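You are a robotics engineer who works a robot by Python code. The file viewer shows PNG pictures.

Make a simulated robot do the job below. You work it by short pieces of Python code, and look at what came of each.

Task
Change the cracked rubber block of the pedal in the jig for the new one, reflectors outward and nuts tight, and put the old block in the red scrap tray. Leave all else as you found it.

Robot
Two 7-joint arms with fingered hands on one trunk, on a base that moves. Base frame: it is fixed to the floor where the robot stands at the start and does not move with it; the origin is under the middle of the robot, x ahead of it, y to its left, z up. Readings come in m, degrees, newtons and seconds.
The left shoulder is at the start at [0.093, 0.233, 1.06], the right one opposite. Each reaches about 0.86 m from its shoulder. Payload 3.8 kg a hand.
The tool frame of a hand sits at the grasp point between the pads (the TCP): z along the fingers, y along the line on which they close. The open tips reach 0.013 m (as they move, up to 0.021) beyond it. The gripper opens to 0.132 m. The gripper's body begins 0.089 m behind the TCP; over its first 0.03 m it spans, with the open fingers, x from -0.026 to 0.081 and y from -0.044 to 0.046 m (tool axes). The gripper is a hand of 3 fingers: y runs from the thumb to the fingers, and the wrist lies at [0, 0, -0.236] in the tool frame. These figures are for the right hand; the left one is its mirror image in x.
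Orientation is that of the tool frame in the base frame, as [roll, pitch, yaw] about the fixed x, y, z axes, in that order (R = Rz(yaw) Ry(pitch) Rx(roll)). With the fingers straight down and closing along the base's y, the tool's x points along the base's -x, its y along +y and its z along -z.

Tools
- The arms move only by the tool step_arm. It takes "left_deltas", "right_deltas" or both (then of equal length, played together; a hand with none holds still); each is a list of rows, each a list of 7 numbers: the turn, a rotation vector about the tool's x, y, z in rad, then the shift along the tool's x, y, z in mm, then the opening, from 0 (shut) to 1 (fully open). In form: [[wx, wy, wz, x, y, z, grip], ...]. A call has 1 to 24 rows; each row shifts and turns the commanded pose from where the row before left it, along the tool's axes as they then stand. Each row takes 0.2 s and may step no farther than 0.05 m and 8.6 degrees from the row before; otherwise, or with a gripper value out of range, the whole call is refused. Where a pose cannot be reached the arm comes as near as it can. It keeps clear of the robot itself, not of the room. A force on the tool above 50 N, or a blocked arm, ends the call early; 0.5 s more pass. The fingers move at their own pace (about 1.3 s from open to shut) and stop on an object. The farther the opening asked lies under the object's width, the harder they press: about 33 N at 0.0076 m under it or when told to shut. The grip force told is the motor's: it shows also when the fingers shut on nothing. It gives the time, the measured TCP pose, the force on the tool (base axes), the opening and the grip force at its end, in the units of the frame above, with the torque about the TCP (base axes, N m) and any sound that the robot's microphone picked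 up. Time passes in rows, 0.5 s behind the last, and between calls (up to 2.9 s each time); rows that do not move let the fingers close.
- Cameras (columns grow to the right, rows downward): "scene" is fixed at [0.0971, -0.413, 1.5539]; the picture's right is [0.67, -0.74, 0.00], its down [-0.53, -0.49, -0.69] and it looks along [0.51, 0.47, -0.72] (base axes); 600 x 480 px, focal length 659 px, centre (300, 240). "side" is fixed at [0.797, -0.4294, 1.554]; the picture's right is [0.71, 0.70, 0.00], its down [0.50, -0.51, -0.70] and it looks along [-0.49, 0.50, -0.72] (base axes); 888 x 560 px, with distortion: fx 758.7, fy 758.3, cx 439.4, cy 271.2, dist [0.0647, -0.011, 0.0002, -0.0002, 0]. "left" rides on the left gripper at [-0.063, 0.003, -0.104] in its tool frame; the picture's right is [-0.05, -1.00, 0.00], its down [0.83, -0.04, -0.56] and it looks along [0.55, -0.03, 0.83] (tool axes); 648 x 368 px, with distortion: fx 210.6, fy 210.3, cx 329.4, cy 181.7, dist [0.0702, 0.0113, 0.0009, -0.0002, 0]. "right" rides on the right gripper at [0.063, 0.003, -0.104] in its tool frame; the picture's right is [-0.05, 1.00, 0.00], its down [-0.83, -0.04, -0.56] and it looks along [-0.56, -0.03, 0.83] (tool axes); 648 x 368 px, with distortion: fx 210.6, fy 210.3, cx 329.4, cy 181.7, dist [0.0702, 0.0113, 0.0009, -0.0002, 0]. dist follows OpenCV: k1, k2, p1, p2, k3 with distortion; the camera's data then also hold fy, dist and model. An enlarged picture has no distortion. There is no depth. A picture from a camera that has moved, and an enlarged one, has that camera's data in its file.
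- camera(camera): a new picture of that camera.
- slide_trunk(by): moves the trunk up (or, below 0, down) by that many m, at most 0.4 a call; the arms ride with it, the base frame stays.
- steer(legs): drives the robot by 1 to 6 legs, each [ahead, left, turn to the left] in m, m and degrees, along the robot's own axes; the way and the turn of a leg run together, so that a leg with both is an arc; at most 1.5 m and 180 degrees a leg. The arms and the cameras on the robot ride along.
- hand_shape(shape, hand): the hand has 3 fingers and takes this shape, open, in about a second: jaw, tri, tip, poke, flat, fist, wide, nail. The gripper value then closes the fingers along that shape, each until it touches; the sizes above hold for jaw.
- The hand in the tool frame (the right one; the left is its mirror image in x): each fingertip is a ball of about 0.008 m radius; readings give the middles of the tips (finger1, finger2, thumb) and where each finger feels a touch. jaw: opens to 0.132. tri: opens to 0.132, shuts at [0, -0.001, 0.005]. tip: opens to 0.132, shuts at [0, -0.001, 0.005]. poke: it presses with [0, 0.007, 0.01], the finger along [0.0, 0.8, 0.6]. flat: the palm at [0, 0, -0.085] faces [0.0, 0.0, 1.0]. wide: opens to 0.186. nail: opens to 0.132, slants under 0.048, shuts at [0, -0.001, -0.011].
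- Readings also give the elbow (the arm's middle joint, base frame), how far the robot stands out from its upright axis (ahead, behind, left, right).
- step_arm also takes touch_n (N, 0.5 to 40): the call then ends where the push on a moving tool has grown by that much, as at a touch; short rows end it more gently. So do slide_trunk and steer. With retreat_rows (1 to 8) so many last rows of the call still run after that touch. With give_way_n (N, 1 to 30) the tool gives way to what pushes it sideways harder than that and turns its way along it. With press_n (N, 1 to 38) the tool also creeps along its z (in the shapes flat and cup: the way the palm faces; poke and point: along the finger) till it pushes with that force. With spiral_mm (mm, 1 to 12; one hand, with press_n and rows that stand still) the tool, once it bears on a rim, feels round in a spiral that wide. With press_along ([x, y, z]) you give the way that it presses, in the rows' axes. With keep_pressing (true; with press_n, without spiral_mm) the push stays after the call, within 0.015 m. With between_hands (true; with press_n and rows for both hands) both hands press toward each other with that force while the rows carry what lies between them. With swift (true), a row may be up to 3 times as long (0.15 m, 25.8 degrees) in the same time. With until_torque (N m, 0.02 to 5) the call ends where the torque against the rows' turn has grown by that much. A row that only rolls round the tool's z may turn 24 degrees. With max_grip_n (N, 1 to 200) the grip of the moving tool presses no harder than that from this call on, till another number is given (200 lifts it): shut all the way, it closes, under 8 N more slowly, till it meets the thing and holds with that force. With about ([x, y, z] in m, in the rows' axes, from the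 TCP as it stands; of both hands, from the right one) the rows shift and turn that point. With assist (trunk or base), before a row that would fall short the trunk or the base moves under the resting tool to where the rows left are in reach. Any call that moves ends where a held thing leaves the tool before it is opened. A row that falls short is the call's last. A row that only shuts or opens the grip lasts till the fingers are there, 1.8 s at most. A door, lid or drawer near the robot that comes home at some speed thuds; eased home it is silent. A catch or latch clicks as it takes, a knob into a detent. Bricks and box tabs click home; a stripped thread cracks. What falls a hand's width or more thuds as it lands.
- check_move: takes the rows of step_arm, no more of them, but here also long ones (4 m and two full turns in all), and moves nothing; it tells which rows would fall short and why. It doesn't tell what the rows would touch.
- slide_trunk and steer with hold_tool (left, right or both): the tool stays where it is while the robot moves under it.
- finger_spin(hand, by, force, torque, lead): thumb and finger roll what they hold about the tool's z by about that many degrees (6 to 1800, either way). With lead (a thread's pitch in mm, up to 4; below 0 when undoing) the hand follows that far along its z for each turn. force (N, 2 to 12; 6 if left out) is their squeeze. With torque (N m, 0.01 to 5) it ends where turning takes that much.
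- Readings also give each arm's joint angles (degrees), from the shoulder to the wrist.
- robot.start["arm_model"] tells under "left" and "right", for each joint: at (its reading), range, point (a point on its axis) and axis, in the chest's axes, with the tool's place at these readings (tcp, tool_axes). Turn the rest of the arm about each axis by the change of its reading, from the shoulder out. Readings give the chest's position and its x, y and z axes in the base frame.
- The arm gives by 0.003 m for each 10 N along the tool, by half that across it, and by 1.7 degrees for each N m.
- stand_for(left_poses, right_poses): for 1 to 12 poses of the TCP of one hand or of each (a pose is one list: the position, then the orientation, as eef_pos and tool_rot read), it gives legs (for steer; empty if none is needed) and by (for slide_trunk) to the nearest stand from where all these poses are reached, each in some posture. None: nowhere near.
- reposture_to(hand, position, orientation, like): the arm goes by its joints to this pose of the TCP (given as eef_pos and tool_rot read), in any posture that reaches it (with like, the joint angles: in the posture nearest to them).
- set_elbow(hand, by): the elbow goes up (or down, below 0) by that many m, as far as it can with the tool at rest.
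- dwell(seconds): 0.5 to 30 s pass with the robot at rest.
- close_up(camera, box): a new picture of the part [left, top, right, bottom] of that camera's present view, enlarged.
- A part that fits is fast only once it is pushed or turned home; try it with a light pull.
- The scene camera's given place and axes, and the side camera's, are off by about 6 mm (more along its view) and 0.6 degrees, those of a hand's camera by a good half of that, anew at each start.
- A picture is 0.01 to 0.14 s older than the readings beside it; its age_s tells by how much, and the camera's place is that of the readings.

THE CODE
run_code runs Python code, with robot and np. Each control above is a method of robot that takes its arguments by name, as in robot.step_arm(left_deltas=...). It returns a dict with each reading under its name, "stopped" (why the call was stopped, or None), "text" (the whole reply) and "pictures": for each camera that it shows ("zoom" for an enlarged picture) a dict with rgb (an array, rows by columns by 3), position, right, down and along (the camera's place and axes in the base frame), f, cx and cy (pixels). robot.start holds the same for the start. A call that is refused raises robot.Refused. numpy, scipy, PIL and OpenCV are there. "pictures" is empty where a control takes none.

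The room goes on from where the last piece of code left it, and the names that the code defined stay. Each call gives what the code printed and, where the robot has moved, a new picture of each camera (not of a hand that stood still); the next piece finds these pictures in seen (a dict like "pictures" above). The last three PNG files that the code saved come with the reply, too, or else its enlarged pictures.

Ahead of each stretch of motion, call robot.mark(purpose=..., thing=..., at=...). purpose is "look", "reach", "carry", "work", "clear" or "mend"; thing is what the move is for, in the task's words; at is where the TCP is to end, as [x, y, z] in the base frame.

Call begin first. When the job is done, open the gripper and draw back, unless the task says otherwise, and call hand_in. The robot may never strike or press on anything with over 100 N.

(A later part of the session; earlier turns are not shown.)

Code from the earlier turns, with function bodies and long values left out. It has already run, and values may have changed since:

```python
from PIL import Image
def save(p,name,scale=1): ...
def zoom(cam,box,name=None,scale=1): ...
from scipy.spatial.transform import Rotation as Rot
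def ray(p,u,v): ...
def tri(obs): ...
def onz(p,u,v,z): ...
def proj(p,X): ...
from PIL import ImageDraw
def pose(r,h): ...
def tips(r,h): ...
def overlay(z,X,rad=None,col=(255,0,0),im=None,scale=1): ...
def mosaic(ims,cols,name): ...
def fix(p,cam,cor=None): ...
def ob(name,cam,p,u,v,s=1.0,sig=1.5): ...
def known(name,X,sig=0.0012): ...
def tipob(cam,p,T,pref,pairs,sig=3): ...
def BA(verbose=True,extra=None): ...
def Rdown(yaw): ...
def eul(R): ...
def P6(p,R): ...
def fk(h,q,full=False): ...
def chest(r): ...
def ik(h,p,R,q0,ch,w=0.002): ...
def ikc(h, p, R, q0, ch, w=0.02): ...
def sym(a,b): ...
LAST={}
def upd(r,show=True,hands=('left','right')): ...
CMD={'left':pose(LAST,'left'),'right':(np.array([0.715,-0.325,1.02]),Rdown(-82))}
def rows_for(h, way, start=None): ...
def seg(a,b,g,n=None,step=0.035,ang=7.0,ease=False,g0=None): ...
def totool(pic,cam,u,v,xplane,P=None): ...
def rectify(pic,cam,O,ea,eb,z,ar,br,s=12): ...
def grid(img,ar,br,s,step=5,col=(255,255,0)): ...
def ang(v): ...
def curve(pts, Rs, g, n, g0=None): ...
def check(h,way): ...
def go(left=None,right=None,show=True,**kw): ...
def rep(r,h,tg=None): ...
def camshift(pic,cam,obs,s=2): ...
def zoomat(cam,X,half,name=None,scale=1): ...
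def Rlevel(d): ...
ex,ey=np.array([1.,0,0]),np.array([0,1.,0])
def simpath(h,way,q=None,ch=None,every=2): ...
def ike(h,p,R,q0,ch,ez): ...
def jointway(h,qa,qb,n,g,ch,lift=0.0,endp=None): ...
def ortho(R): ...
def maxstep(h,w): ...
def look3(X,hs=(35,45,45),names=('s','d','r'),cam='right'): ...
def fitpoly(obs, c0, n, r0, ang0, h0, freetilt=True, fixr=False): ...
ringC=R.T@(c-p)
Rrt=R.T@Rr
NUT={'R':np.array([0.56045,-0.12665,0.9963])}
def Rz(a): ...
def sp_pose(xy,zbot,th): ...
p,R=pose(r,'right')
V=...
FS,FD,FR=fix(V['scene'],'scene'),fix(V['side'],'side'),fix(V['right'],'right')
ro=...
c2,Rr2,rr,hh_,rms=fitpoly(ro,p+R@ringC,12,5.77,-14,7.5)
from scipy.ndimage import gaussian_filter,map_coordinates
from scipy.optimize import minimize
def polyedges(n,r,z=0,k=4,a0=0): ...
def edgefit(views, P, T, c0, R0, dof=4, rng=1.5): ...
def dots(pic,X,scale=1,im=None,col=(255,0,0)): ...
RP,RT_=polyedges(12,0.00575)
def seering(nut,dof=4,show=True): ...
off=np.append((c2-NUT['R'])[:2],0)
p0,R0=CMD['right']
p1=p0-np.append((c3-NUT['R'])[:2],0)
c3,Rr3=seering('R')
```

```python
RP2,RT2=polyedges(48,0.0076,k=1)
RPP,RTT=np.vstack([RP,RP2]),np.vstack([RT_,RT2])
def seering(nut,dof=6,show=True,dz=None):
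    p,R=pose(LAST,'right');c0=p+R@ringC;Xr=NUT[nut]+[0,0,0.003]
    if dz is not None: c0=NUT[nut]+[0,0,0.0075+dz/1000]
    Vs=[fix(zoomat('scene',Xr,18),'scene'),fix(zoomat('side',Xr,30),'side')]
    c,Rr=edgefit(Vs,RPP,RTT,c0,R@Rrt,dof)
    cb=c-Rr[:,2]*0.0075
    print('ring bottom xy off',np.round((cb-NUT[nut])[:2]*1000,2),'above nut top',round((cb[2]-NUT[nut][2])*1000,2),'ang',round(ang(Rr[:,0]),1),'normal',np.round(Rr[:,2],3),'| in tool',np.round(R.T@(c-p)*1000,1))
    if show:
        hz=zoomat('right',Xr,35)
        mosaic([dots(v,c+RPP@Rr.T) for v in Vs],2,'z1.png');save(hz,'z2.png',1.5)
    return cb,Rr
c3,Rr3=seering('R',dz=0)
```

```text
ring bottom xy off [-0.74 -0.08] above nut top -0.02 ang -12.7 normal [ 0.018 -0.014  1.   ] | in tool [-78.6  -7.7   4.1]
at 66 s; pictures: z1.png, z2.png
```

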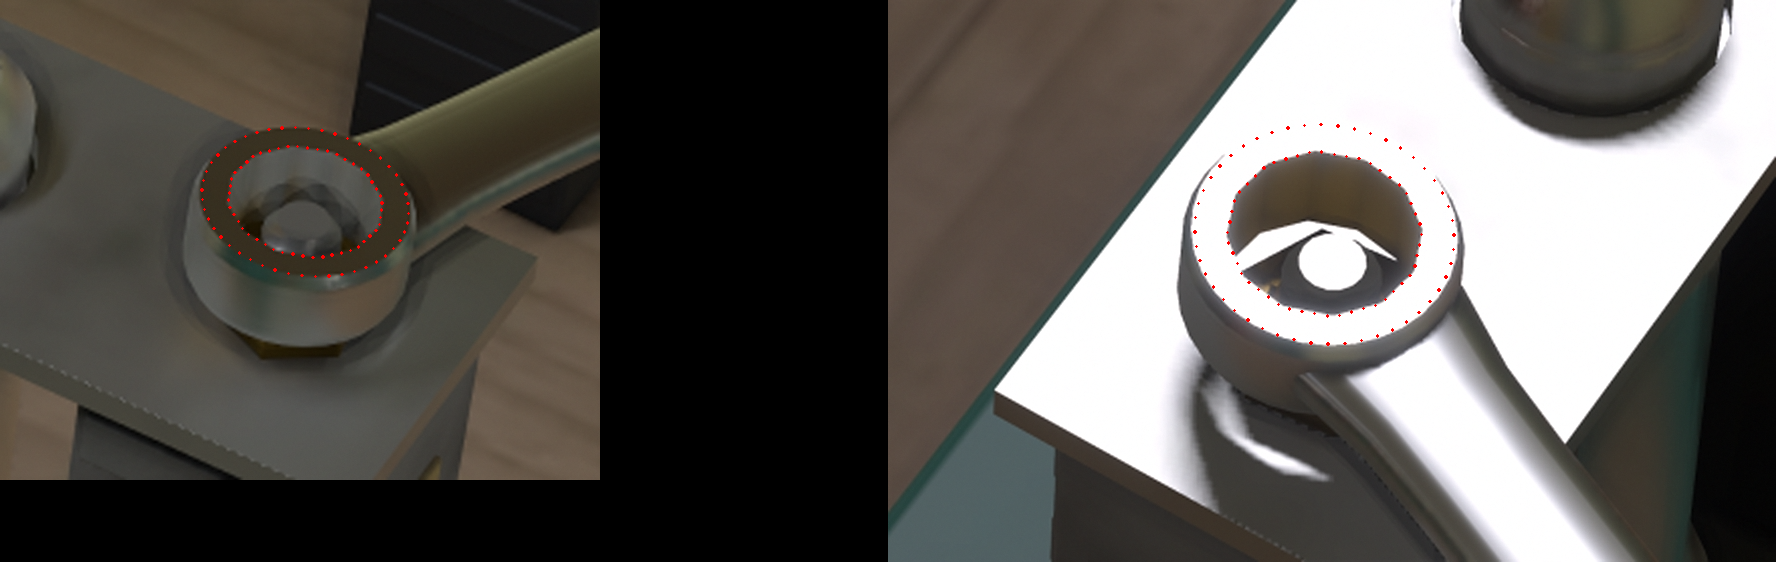

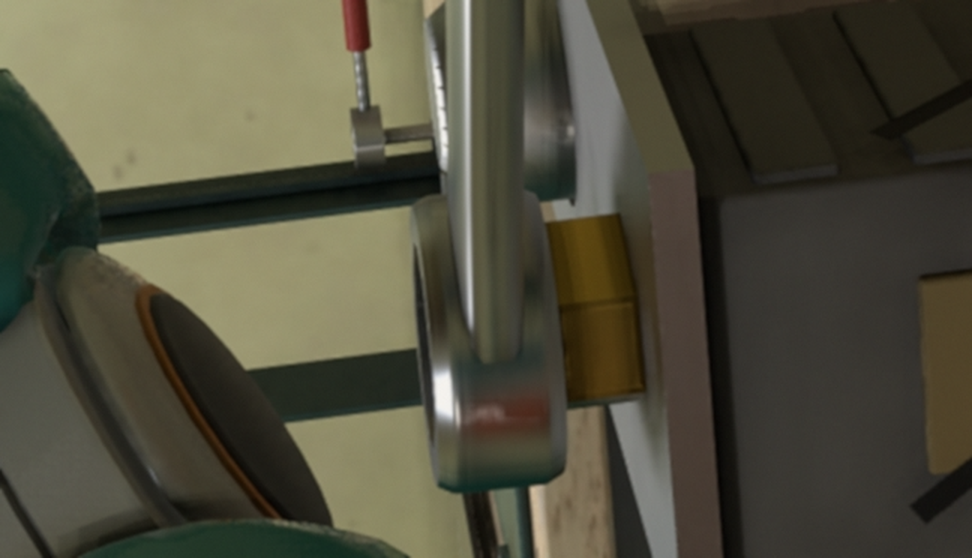

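```python
def about(P,c,da,dp=(0,0,0)):
    Rr=Rz(da);return (np.array(c)+Rr@(P[0]-np.array(c))+np.array(dp),Rr@P[1])
p0,R0=CMD['right'];P1=(p0-np.append((c3-NUT['R'])[:2],0),R0)
w=[(*about(P1,NUT['R'],-1),0)]
for i in range(1,11):
    a_=i*2*np.pi/6;rad=0.0006*np.sin(np.pi*i/11)
    w.append((*about(P1,NUT['R'],-1,(rad*np.cos(a_),rad*np.sin(a_),0)),0))
r=go(right=w)
c3,Rr3=seering('R',dz=-1)
```

```text
t 68.7 stopped: None
  right [0.6348, -0.149, 0.9961] [-97.0, -0.6, -12.9] F [0.1, 0.6, 0.1] M [-0.02, 0.02, -0.02] w 0.0013 gf 16.7 q [28.4, 94.4, -2.5, 125.9, -7.0, 27.9, -87.0]
   err mm [-0.4 -1.3 -0.2] deg [0.1 0.1 0.2]
   tips [[0.0115, 0.007, 0.0048], [-0.0126, 0.0068, 0.0041], [0.0001, -0.0073, 0.0033]] touch [[0.0127, 0.003, 0.0054], [-0.0115, 0.0013, 0.0029], [0.0008, -0.0027, 0.004]] meanF None
ring bottom xy off [0.02 0.2 ] above nut top -0.32 ang -14.0 normal [ 0.027 -0.011  1.   ] | in tool [-77.2  -8.8   4.3]
at 69 s; pictures: scene, side, z1.png, z2.png
```

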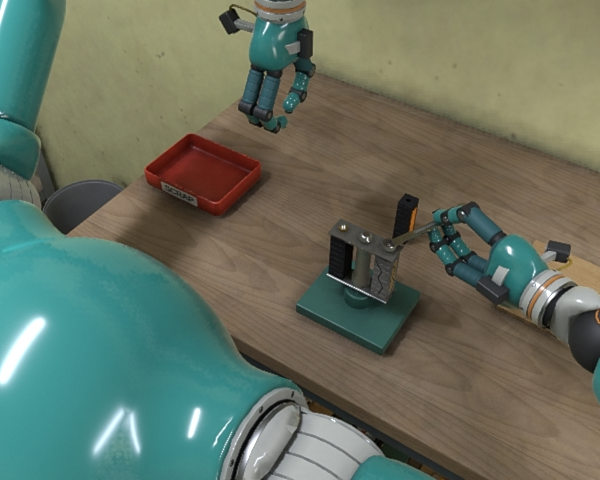

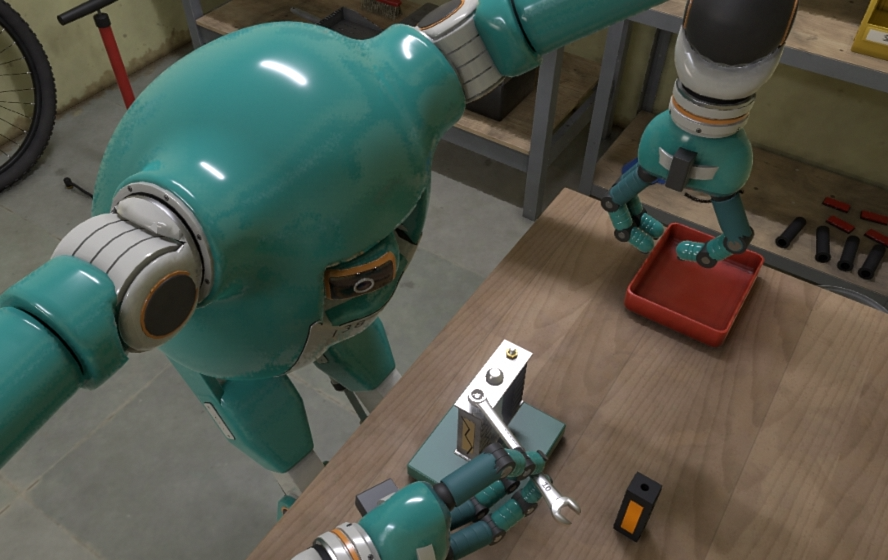

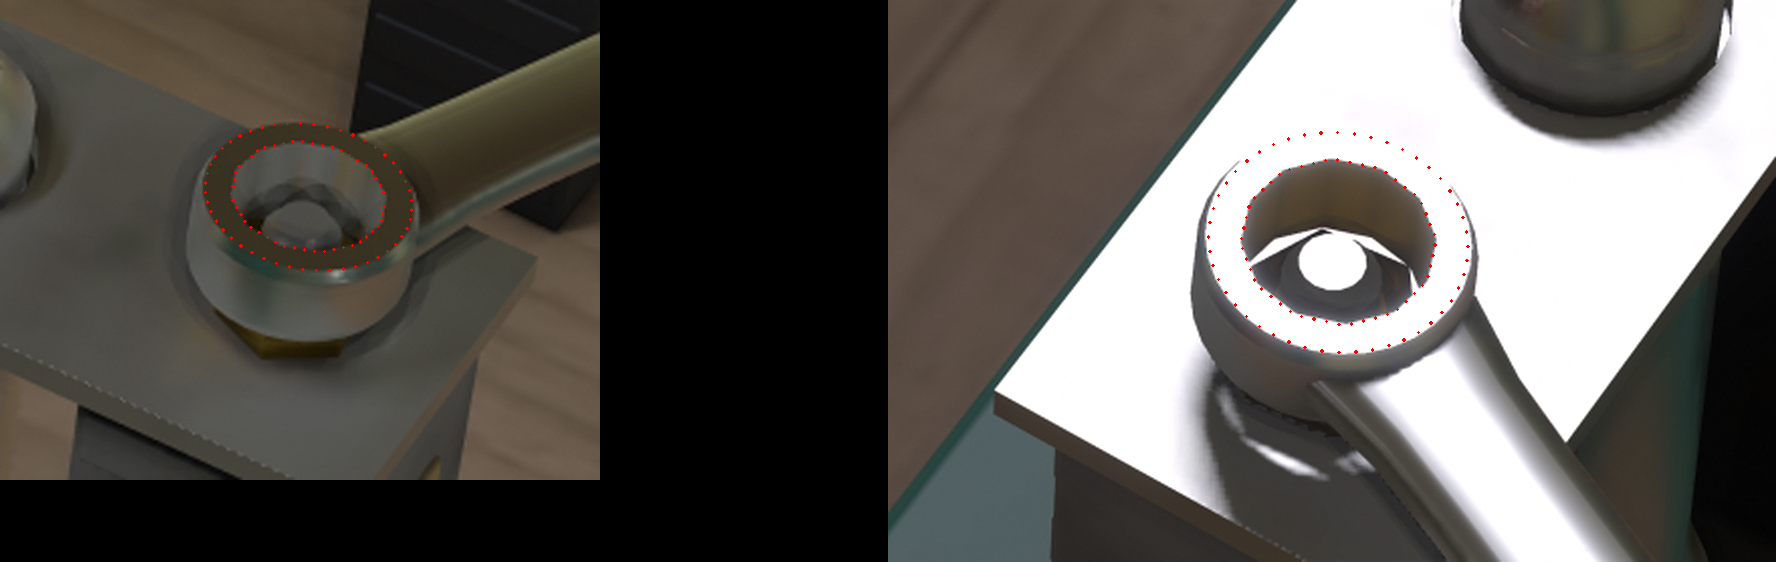

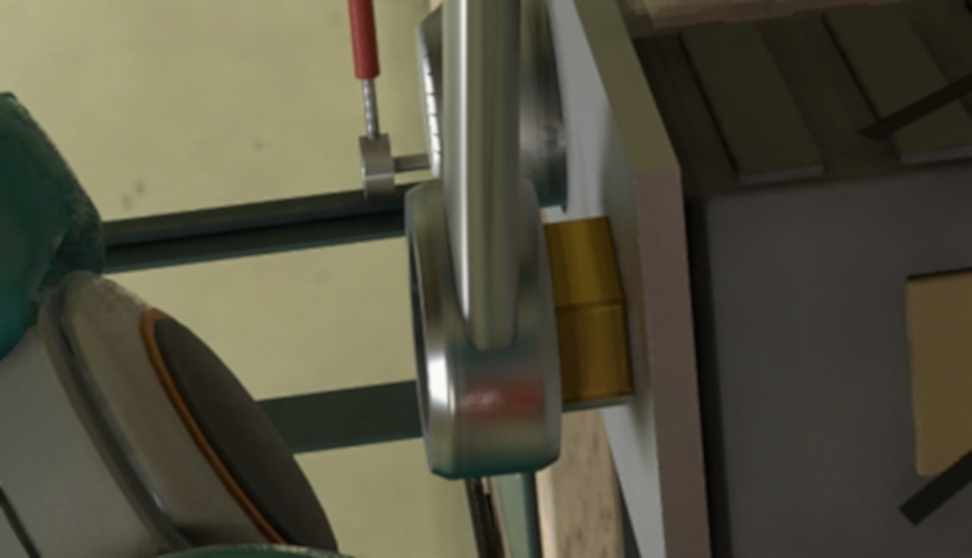

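```python
def pitch(P,deg,c=None):
    # rotate hand about horizontal axis across the handle; positive puts the ring lower
    hx=(P[1]@Rrt)[:,0].copy();hx[2]=0;hx/=np.linalg.norm(hx);axis=np.cross([0,0,1],hx)
    Rr=Rot.from_rotvec(-axis*np.radians(deg)).as_matrix();c=P[0]+P[1]@np.array([0,0,0.004]) if c is None else c
    return (c+Rr@(P[0]-c),Rr@P[1])
P0_=CMD['right'];P1=pitch((P0_[0]+[0,0,0.002],P0_[1]),7)
print((P1[0]+P1[1]@ringC-NUT['R'])*1000-[0,0,7.5])
w=seg(P0_,P1,0,n=4)+[(*P1,0)]*2
r=go(right=w)
c3,Rr3=seering('R',dz=-1)
```

```text
[ -0.157    1.8062 -11.5624]
t 69.9 stopped: None
  right [0.6359, -0.1483, 0.9976] [-97.4, -7.5, -12.9] F [0.5, 0.7, 1.0] M [0.02, 0.14, -0.01] w 0.0014 gf 16.9 q [27.1, 93.8, -0.3, 126.7, -10.1, 26.5, -90.7]
   err mm [ 0.8 -0.6 -0.7] deg [-0.   0.2  0.2]
   tips [[0.0116, 0.0078, 0.0052], [-0.0122, 0.0069, 0.0048], [0.0001, -0.0073, 0.0033]] touch [[0.0125, 0.0036, 0.0045], [-0.0109, -0.0002, 0.0029], [-0.0005, -0.0017, 0.0039]] meanF [-0.22, 0.26, 1.45]
ring bottom xy off [0.1  0.22] above nut top -0.51 ang -13.6 normal [0.002 0.002 1.   ] | in tool [-76.9 -16.3   2.4]
at 70 s; pictures: scene, right, side, z1.png, z2.png
```

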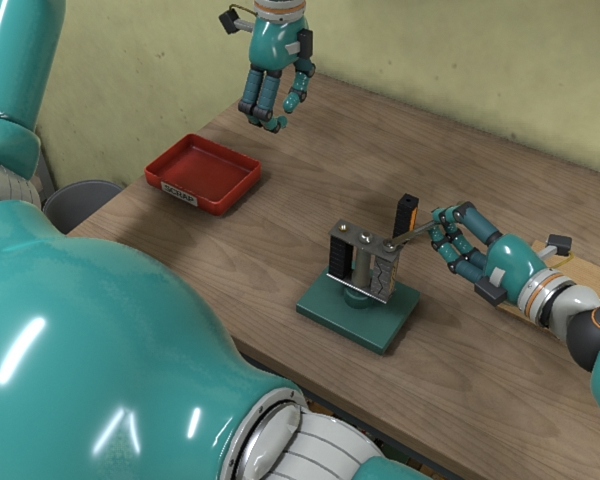

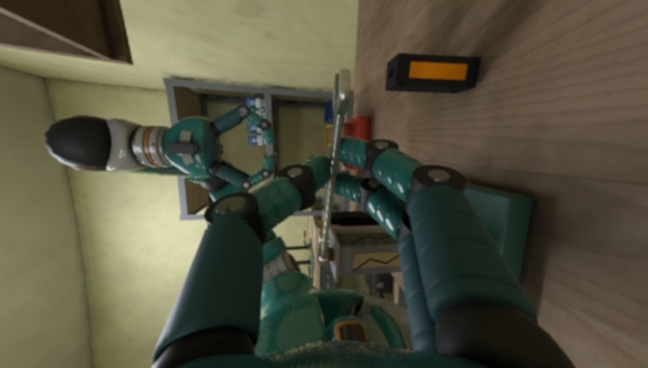

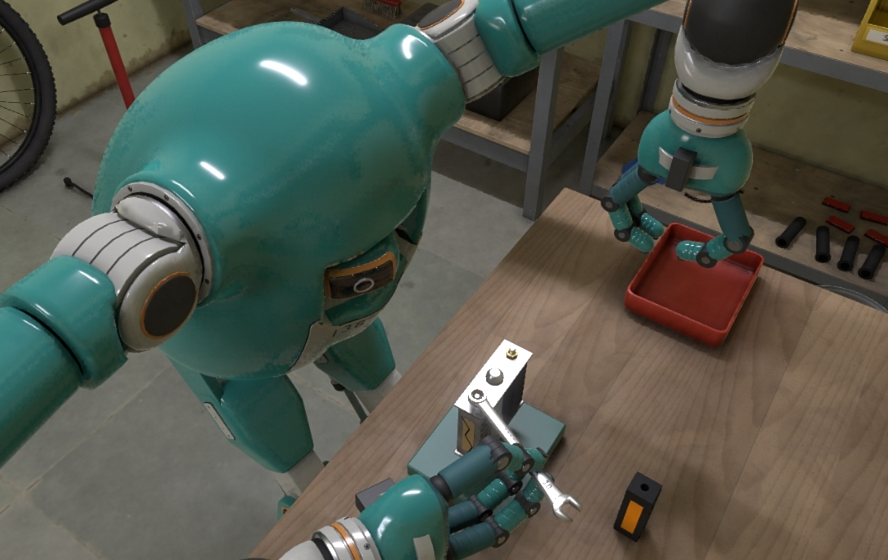

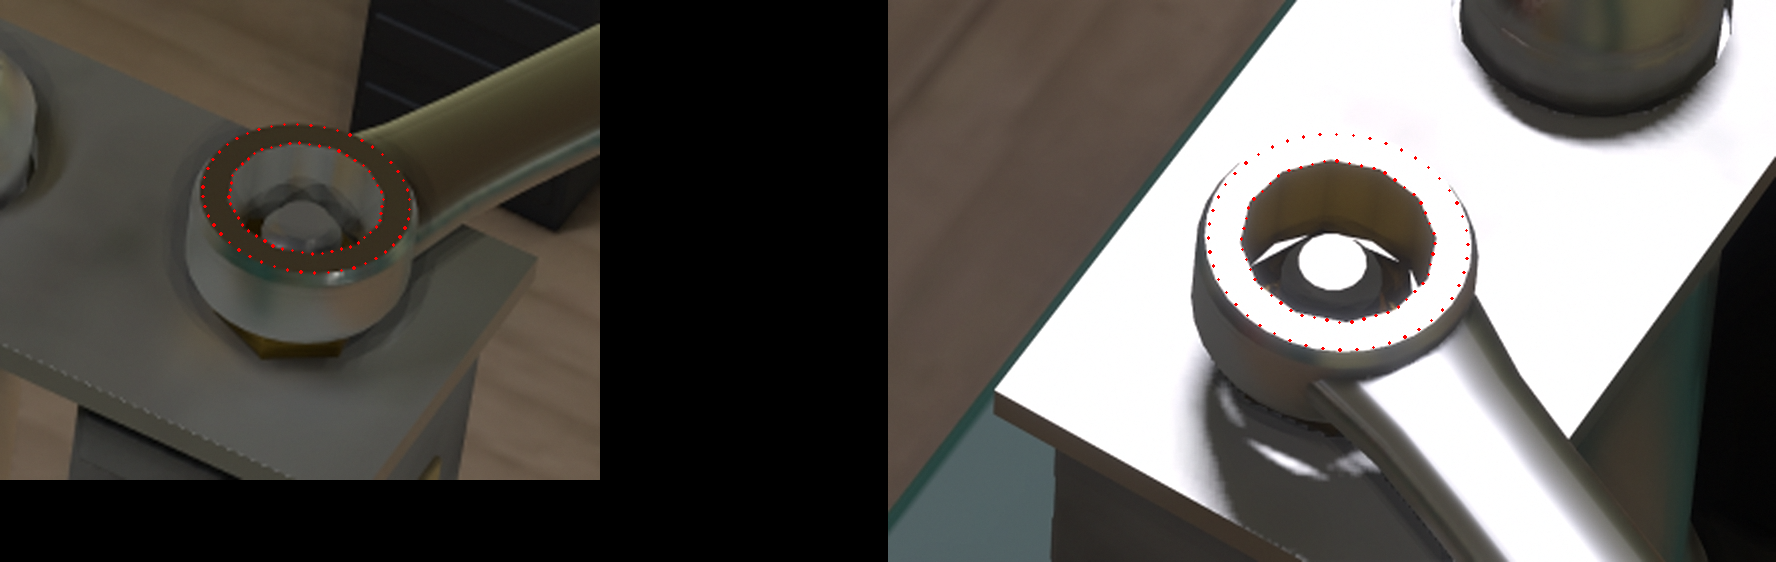

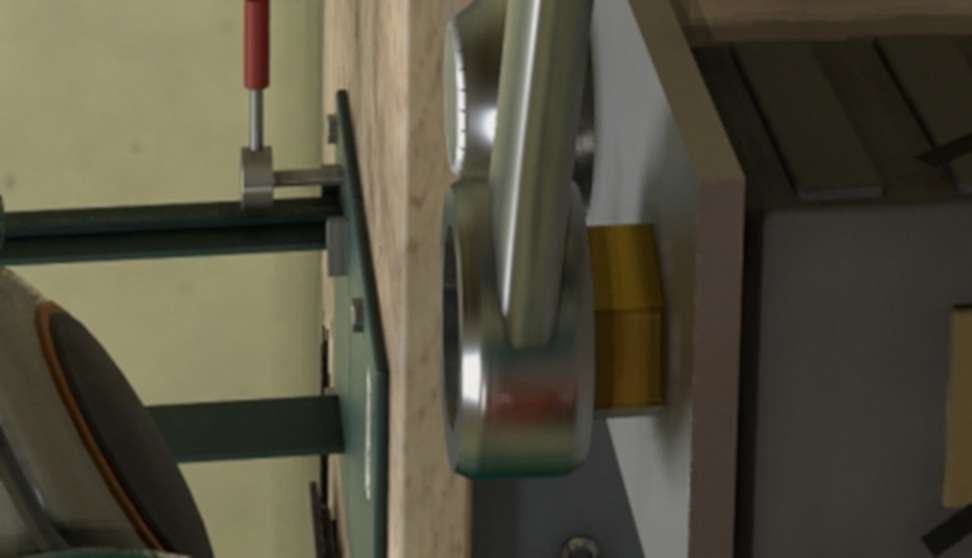

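```python
def nuttorque(r,nut):
    p,R=pose(r,'right');F=np.array(r.get('right_mean force') or r['right_ft_force']);M=np.array(r['right_moment'])
    return round(float(M[2]+np.cross(p-NUT[nut],F)[2]),3)
def swing(nut,deg,n,hold=2,**kw):
    P=CMD['right'];w=[(*about(P,NUT[nut],deg*(i+1)/n),0) for i in range(n)]
    r=go(right=w+[w[-1]]*hold,**kw);print('   torque on tool about nut',nuttorque(r,nut),'elbow',r['right_elbow']);return r
r=swing('R',15,10)
c3,Rr3=seering('R',dz=-1)
```

```text
t 72.4 stopped: None
  right [0.6396, -0.1283, 0.998] [-97.6, -7.6, 2.0] F [1.2, 1.6, 0.4] M [0.0, 0.07, 0.0] w 0.0013 gf 17.1 q [52.5, 85.9, -20.4, 115.5, -17.7, 45.1, -85.4]
   err mm [ 1.6 -0.6 -0.3] deg [-0.3  0.1  0.1]
   tips [[0.0116, 0.0078, 0.0052], [-0.0122, 0.0069, 0.0048], [0.0001, -0.0073, 0.0033]] touch [[0.0119, 0.0031, 0.0034], [-0.0119, 0.0, 0.0028], [-0.0008, -0.002, 0.0044]] meanF [1.09, 0.05, 1.3]
   torque on tool about nut 0.006 elbow [0.4181, -0.5607, 1.0156]
ring bottom xy off [-0.   0.2] above nut top -0.53 ang 1.1 normal [-0.008  0.002  1.   ] | in tool [-77.7 -16.2   2.5]
at 72 s; pictures: scene, right, side, z1.png, z2.png
```

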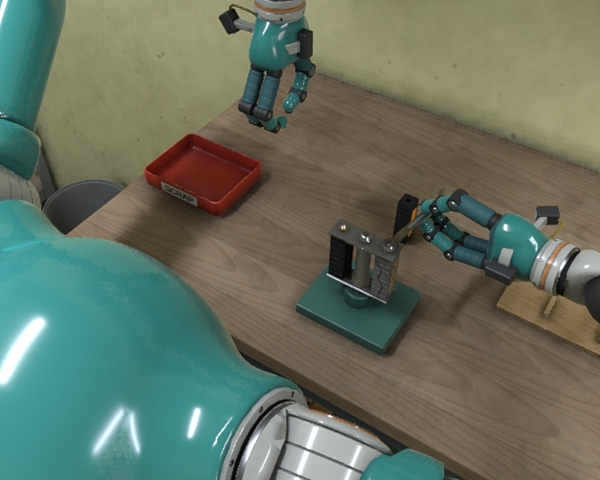

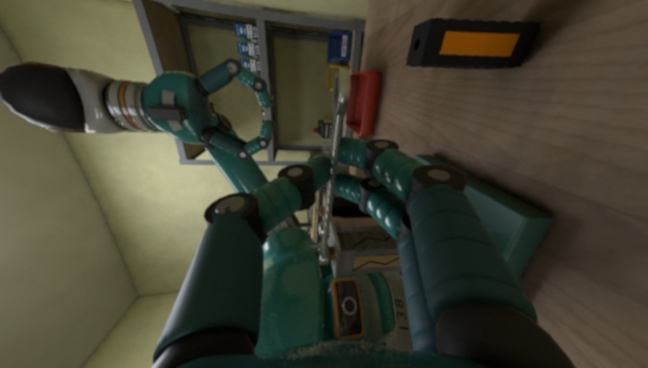

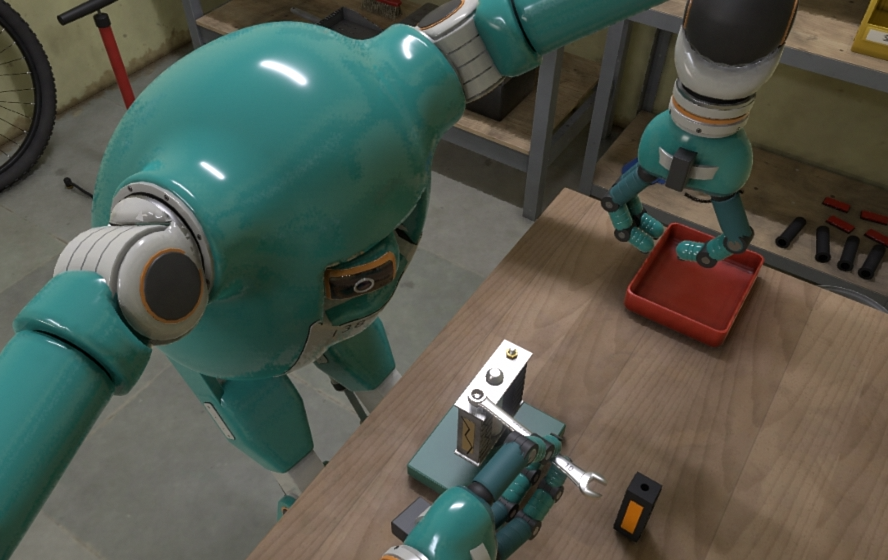

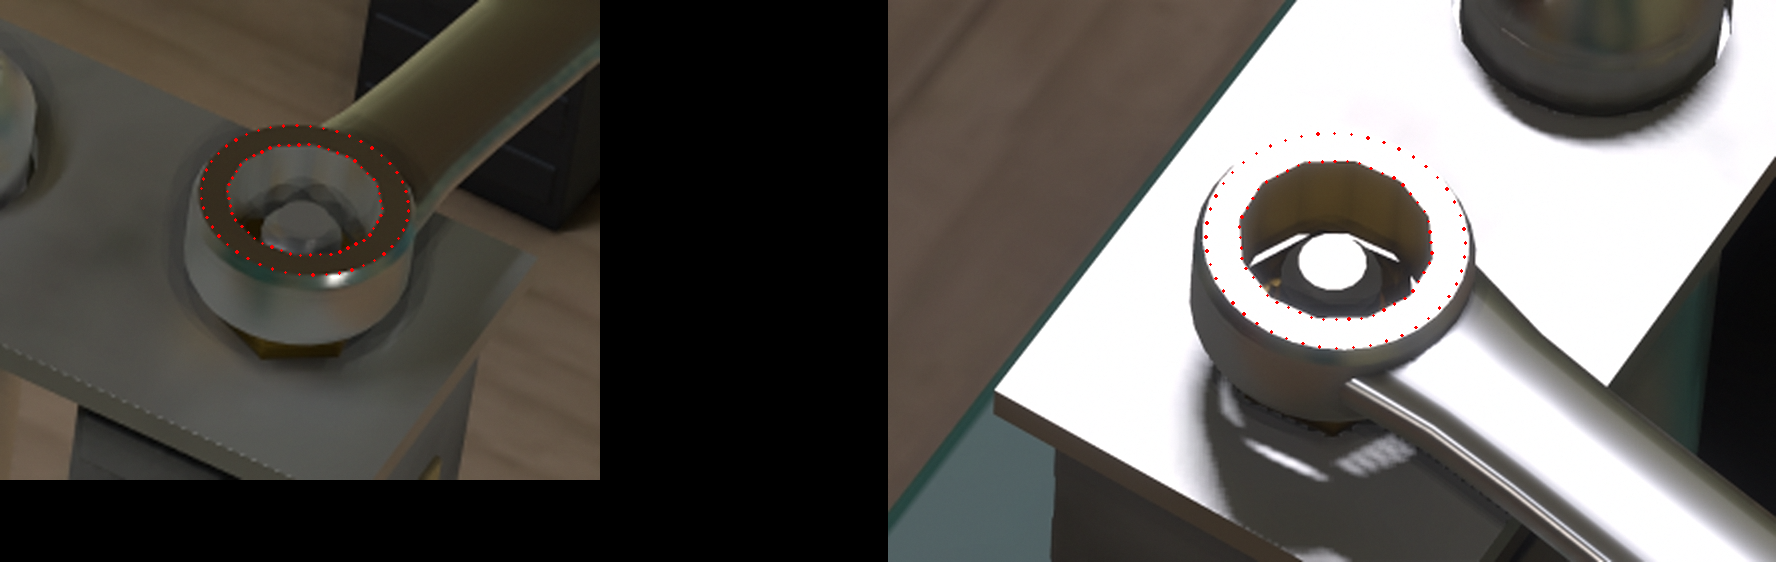

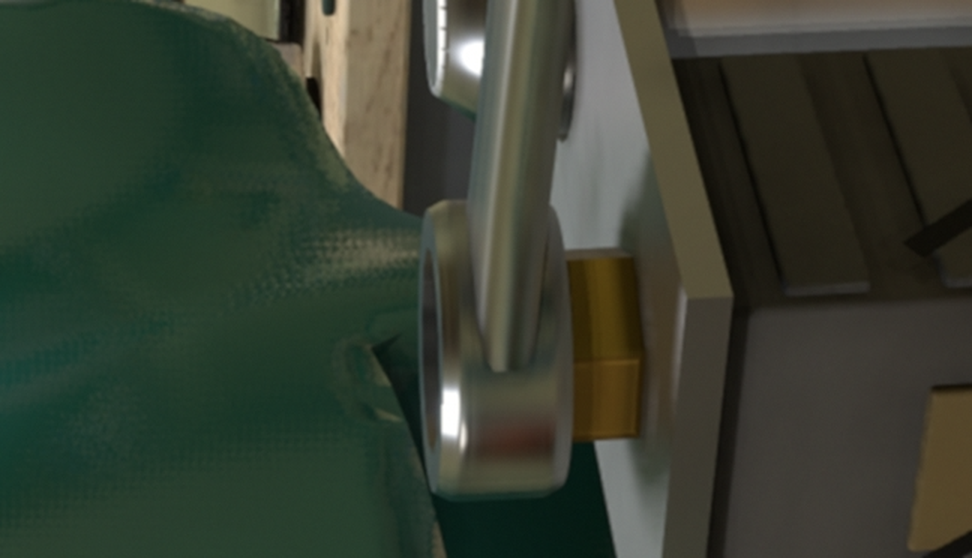

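```python
r=swing('R',18,12)
c3,Rr3=seering('R',dz=-1)
```

```text
t 75.3 stopped: None
  right [0.6336, -0.1049, 0.9972] [-97.3, -7.5, 20.0] F [0.4, -0.9, 0.8] M [-0.03, 0.05, 0.01] w 0.001 gf 17.1 q [69.2, 72.7, -30.4, 101.3, -23.1, 66.4, -82.9]
   err mm [-0.9 -1.3 -1.1] deg [-0.1  0.2  0.1]
   tips [[0.0116, 0.0078, 0.0052], [-0.0124, 0.0054, 0.0051], [0.0001, -0.0073, 0.0033]] touch [[0.0119, 0.003, 0.004], [-0.0106, 0.0009, 0.0032], [-0.0014, -0.0021, 0.0032]] meanF [-0.33, -0.42, 0.31]
   torque on tool about nut -0.014 elbow [0.4836, -0.5139, 0.9788]
ring bottom xy off [ 1.28 -1.38] above nut top -1.88 ang 17.6 normal [-0.038 -0.013  0.999] | in tool [-74.5 -14.8   1. ]
at 75 s; pictures: scene, right, side, z1.png, z2.png
```

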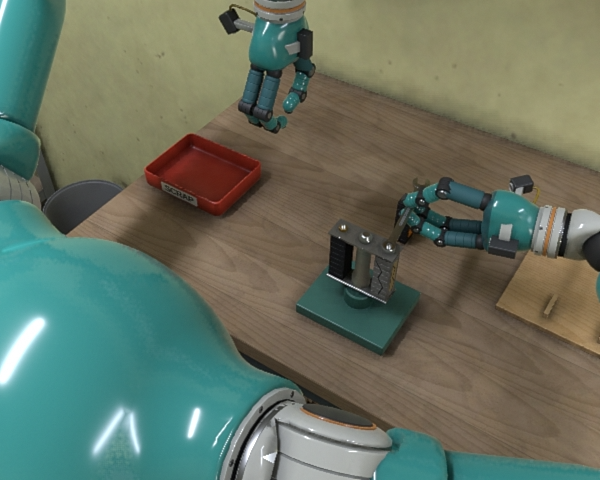

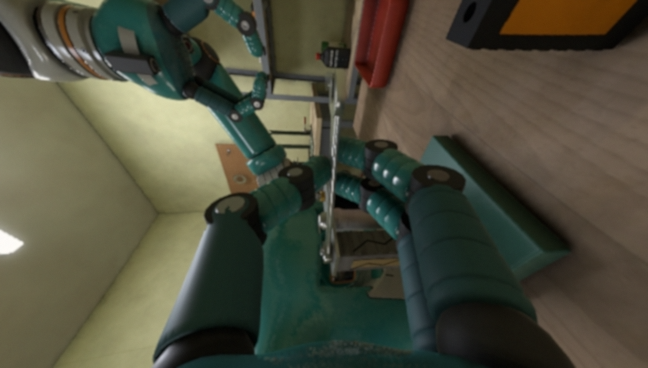

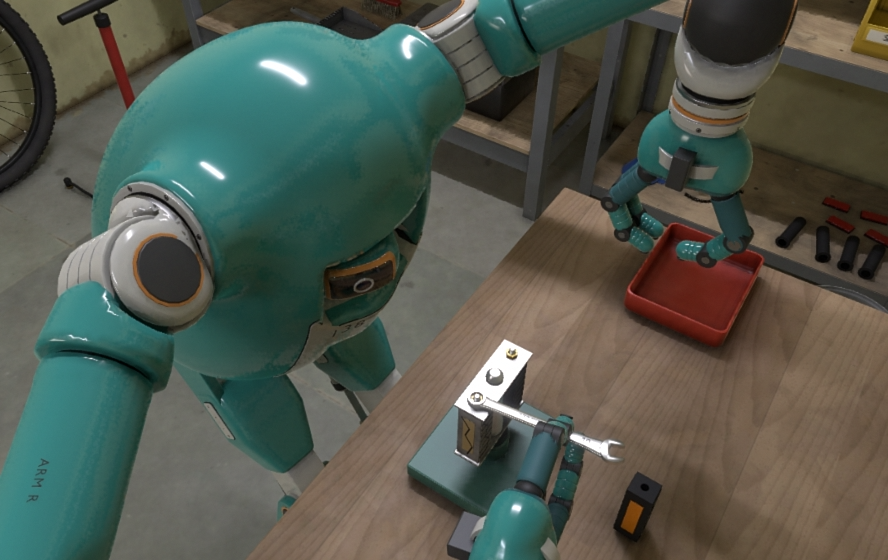

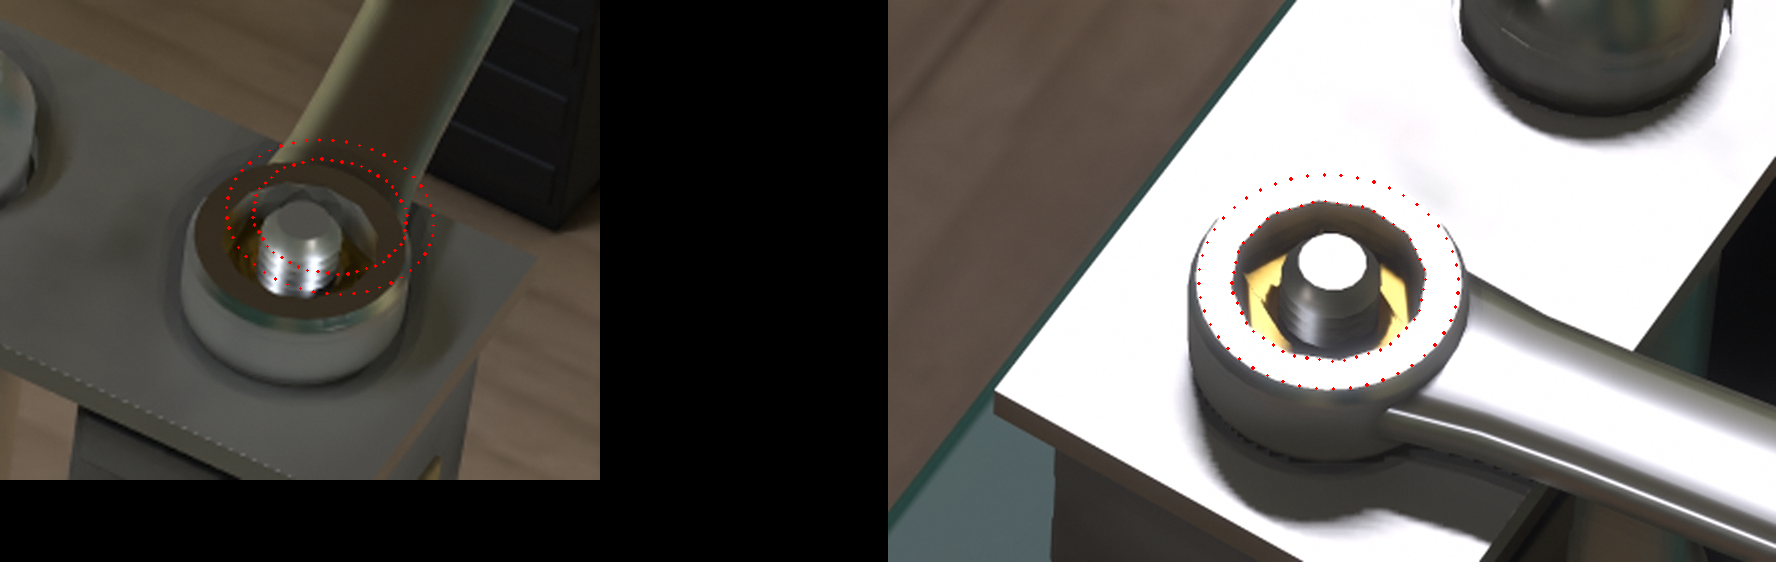

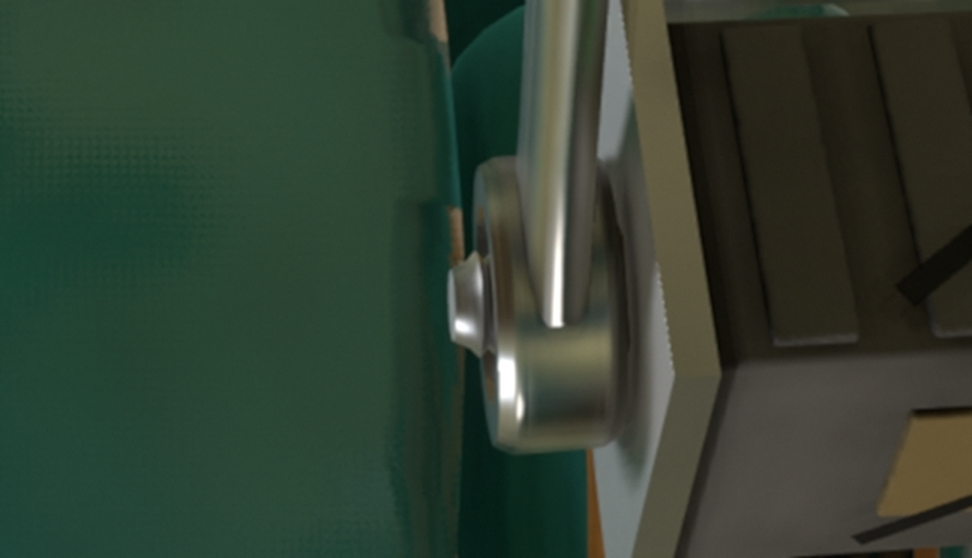

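```python
P0_=CMD['right'];P1=pitch(P0_,-5);P1=(P1[0]-[0,0,0.0035],P1[1])
r=go(right=seg(P0_,P1,0,n=3))
for k in range(2):
    r=swing('R',5,3)
    if r['stopped']: break
c3,Rr3=seering('R',dz=-4.5)
```

```text
t 76.3 stopped: None
  right [0.6351, -0.1052, 0.9945] [-97.0, -2.8, 19.9] F [0.7, 0.4, 0.0] M [-0.02, 0.04, 0.0] w 0.0009 gf 16.7 q [69.7, 72.7, -31.7, 100.7, -22.3, 66.9, -79.5]
   err mm [ 0.5 -1.6 -0.3] deg [ 0.2 -0.   0. ]
   tips [[0.0122, 0.0067, 0.0052], [-0.012, 0.0071, 0.0051], [0.0001, -0.0073, 0.0033]] touch [[0.0126, 0.0019, 0.0043], [-0.0109, 0.0016, 0.0041], [0.0001, -0.0013, 0.0037]] meanF None
t 77.5 stopped: None
  right [0.6344, -0.1004, 0.9938] [-97.3, -2.7, 25.2] F [-0.3, -1.0, -0.2] M [-0.03, 0.0, -0.01] w 0.0005 gf 17.1 q [74.6, 70.1, -35.3, 96.7, -22.0, 72.4, -80.1]
   err mm [ 2.1 -3.1 -1. ] deg [-0.1 -0.1  0.3]
   tips [[0.0122, 0.0067, 0.0052], [-0.012, 0.0071, 0.0051], [0.0001, -0.0073, 0.0033]] touch [[0.0126, 0.0016, 0.0041], [-0.0105, 0.0015, 0.0043], [0.0001, -0.0023, 0.0036]] meanF [0.03, -0.48, 0.4]
   torque on tool about nut -0.046 elbow [0.4999, -0.4953, 0.9816]
t 78.5 stopped: None
  right [0.6312, -0.0934, 0.9942] [-97.1, -2.9, 29.9] F [2.2, 0.2, 0.3] M [0.01, 0.04, 0.01] w 0.0 gf 16.9 q [77.4, 66.7, -36.7, 93.3, -22.7, 77.2, -80.4]
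   err mm [ 1.8 -2.3 -0.6] deg [ 0.2 -0.2  0. ]
   tips [[0.0122, 0.0067, 0.0052], [-0.0118, 0.0055, 0.0051], [0.0001, -0.0073, 0.0033]] touch [[0.0116, 0.0021, 0.0041], [-0.0112, 0.0004, 0.0039], [0.0003, -0.0021, 0.0035]] meanF [2.05, -0.13, -0.01]
   torque on tool about nut -0.067 elbow [0.5134, -0.4809, 0.9739]
ring bottom xy off [0.04 0.18] above nut top -4.85 ang 27.1 normal [-0.006 -0.022  1.   ] | in tool [-77.6  -9.4   5.3]
at 79 s; pictures: scene, right, side, z1.png, z2.png
```

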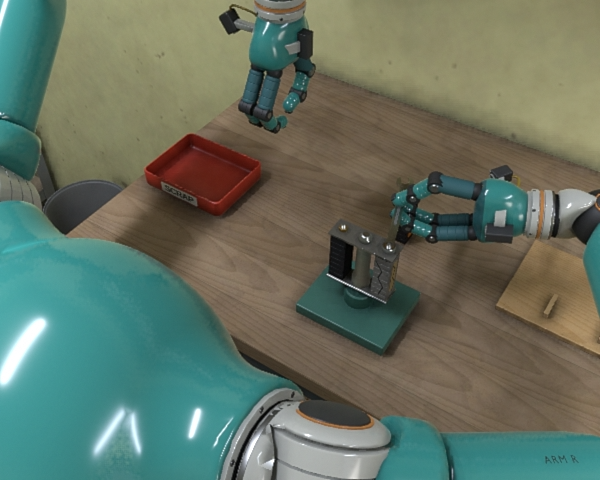

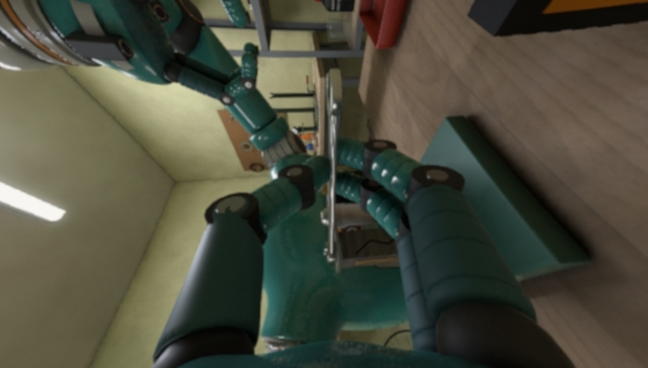

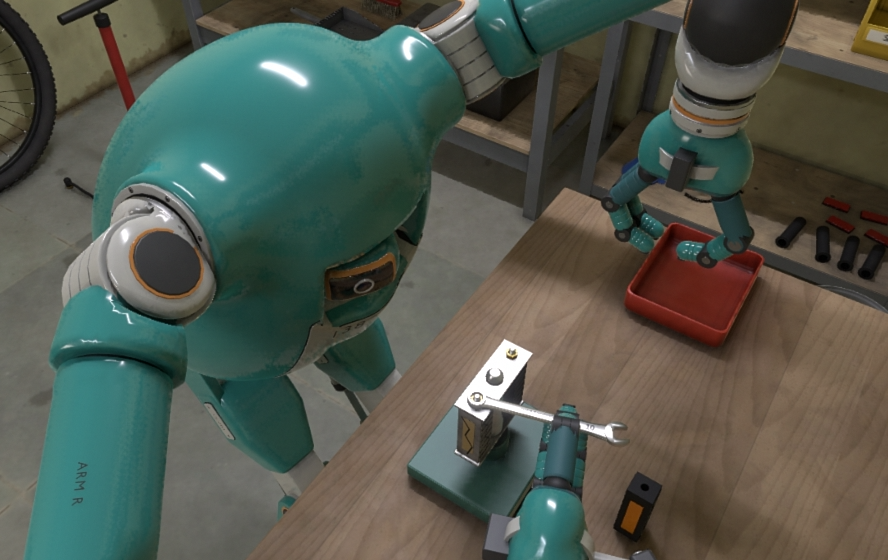

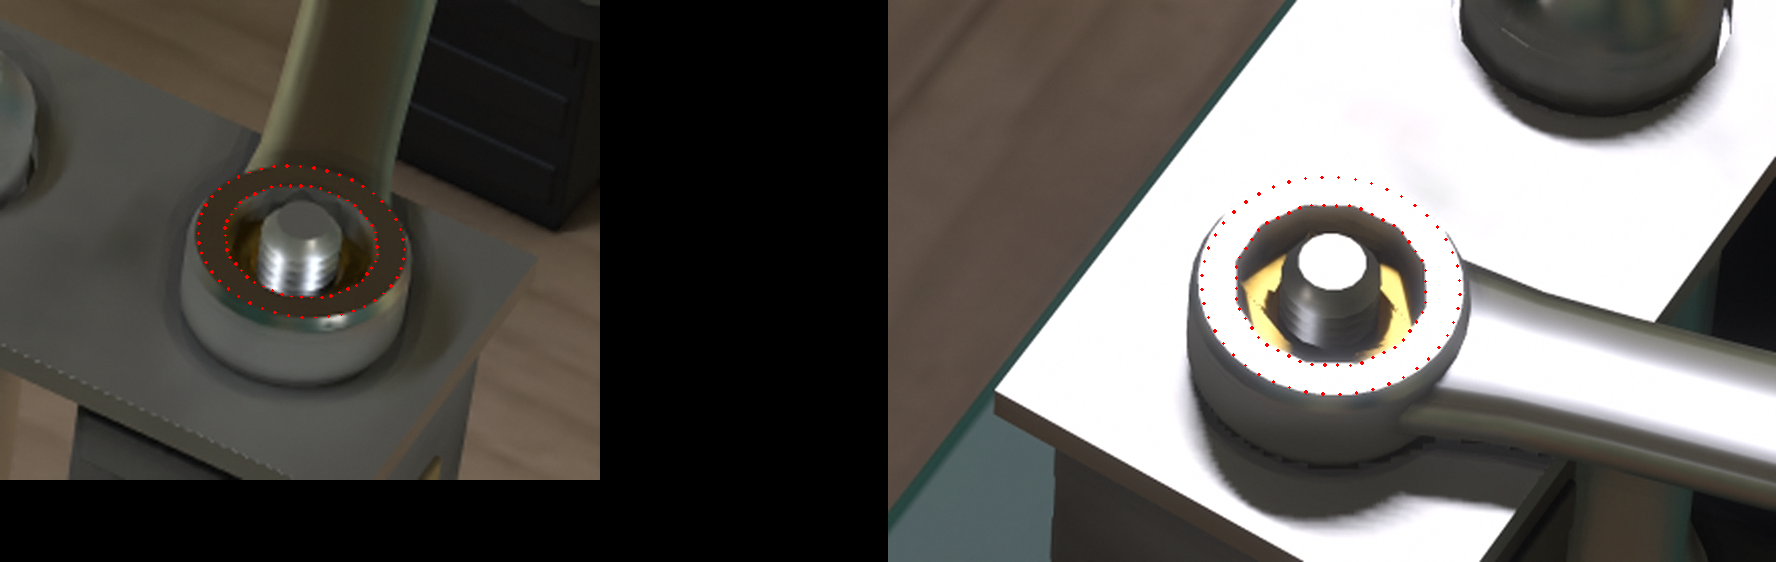

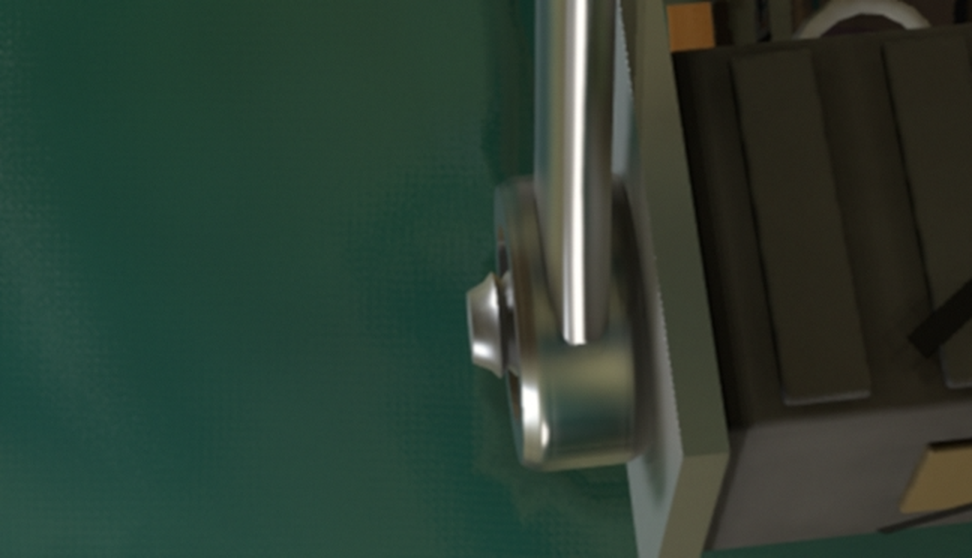

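```python
def nutview(nut,z=None,name='z1.png',extra=()):
    X=NUT[nut].copy()
    if z is not None: X[2]=z
    ims=[grid(rectify(zoomat(c,X,h),c,X,ex,ey,X[2],(-12,12),(-12,12),20),(-12,12),(-12,12),20) for c,h in(('side',30),('scene',18))]
    mosaic(ims+list(extra),2,name)
nutview('R')
print(r['text'])
```

```text
t: 78.5
left_eef_pos: [0.6001, 0.0884, 1.0501]
left_tool_rot: [-179.7, 0.0, -80.1]
left_ft_force: [0.0, -0.4, -0.5]
left_mean force: [-0.29, -0.03, 0.25]
left_moment: [0.03, 0.0, 0.02]
left_gripper_width: 0.0167
left_finger_force: 0.1
left_shape: nail
left_fingertips: [[-0.0118, 0.0163, -0.0113], [0.0119, 0.0162, -0.0113], [-0.0007, -0.0181, -0.012]]
left_joint angles: [148.4, 61.8, -83.9, 102.0, -57.0, 96.6, 78.1]
left_elbow: [0.4656, 0.3512, 1.2362]
right_eef_pos: [0.6312, -0.0934, 0.9942]
right_tool_rot: [-97.1, -2.9, 29.9]
right_ft_force: [2.2, 0.2, 0.3]
right_mean force: [2.05, -0.13, -0.01]
right_moment: [0.01, 0.04, 0.01]
right_gripper_width: 0.0
right_finger_force: 16.9
right_shape: jaw
right_fingertips: [[0.0122, 0.0067, 0.0052], [-0.0118, 0.0055, 0.0051], [0.0001, -0.0073, 0.0033]]
right_touch: [[0.0116, 0.0021, 0.0041], [-0.0112, 0.0004, 0.0039], [0.0003, -0.0021, 0.0035]]
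right_joint angles: [77.4, 66.7, -36.7, 93.3, -22.7, 77.2, -80.4]
right_elbow: [0.5134, -0.4809, 0.9739]
right joints allow a turn about the tool's z of: [300.0, -120.0]
trunk travel left (down, up): [-0.352, 0.13]
robot x, y, heading: [0.17, -0.0431, 5.3]
stands out: [0.608, 0.28, 0.426, 0.545]
chest position: [0.2156, -0.0368, 1.0489]
chest axes: [[0.8708, 0.0796, -0.4851], [-0.0911, 0.9958, 0.0], [0.483, 0.0442, 0.8745]]
at 79 s; pictures: z1.png
```

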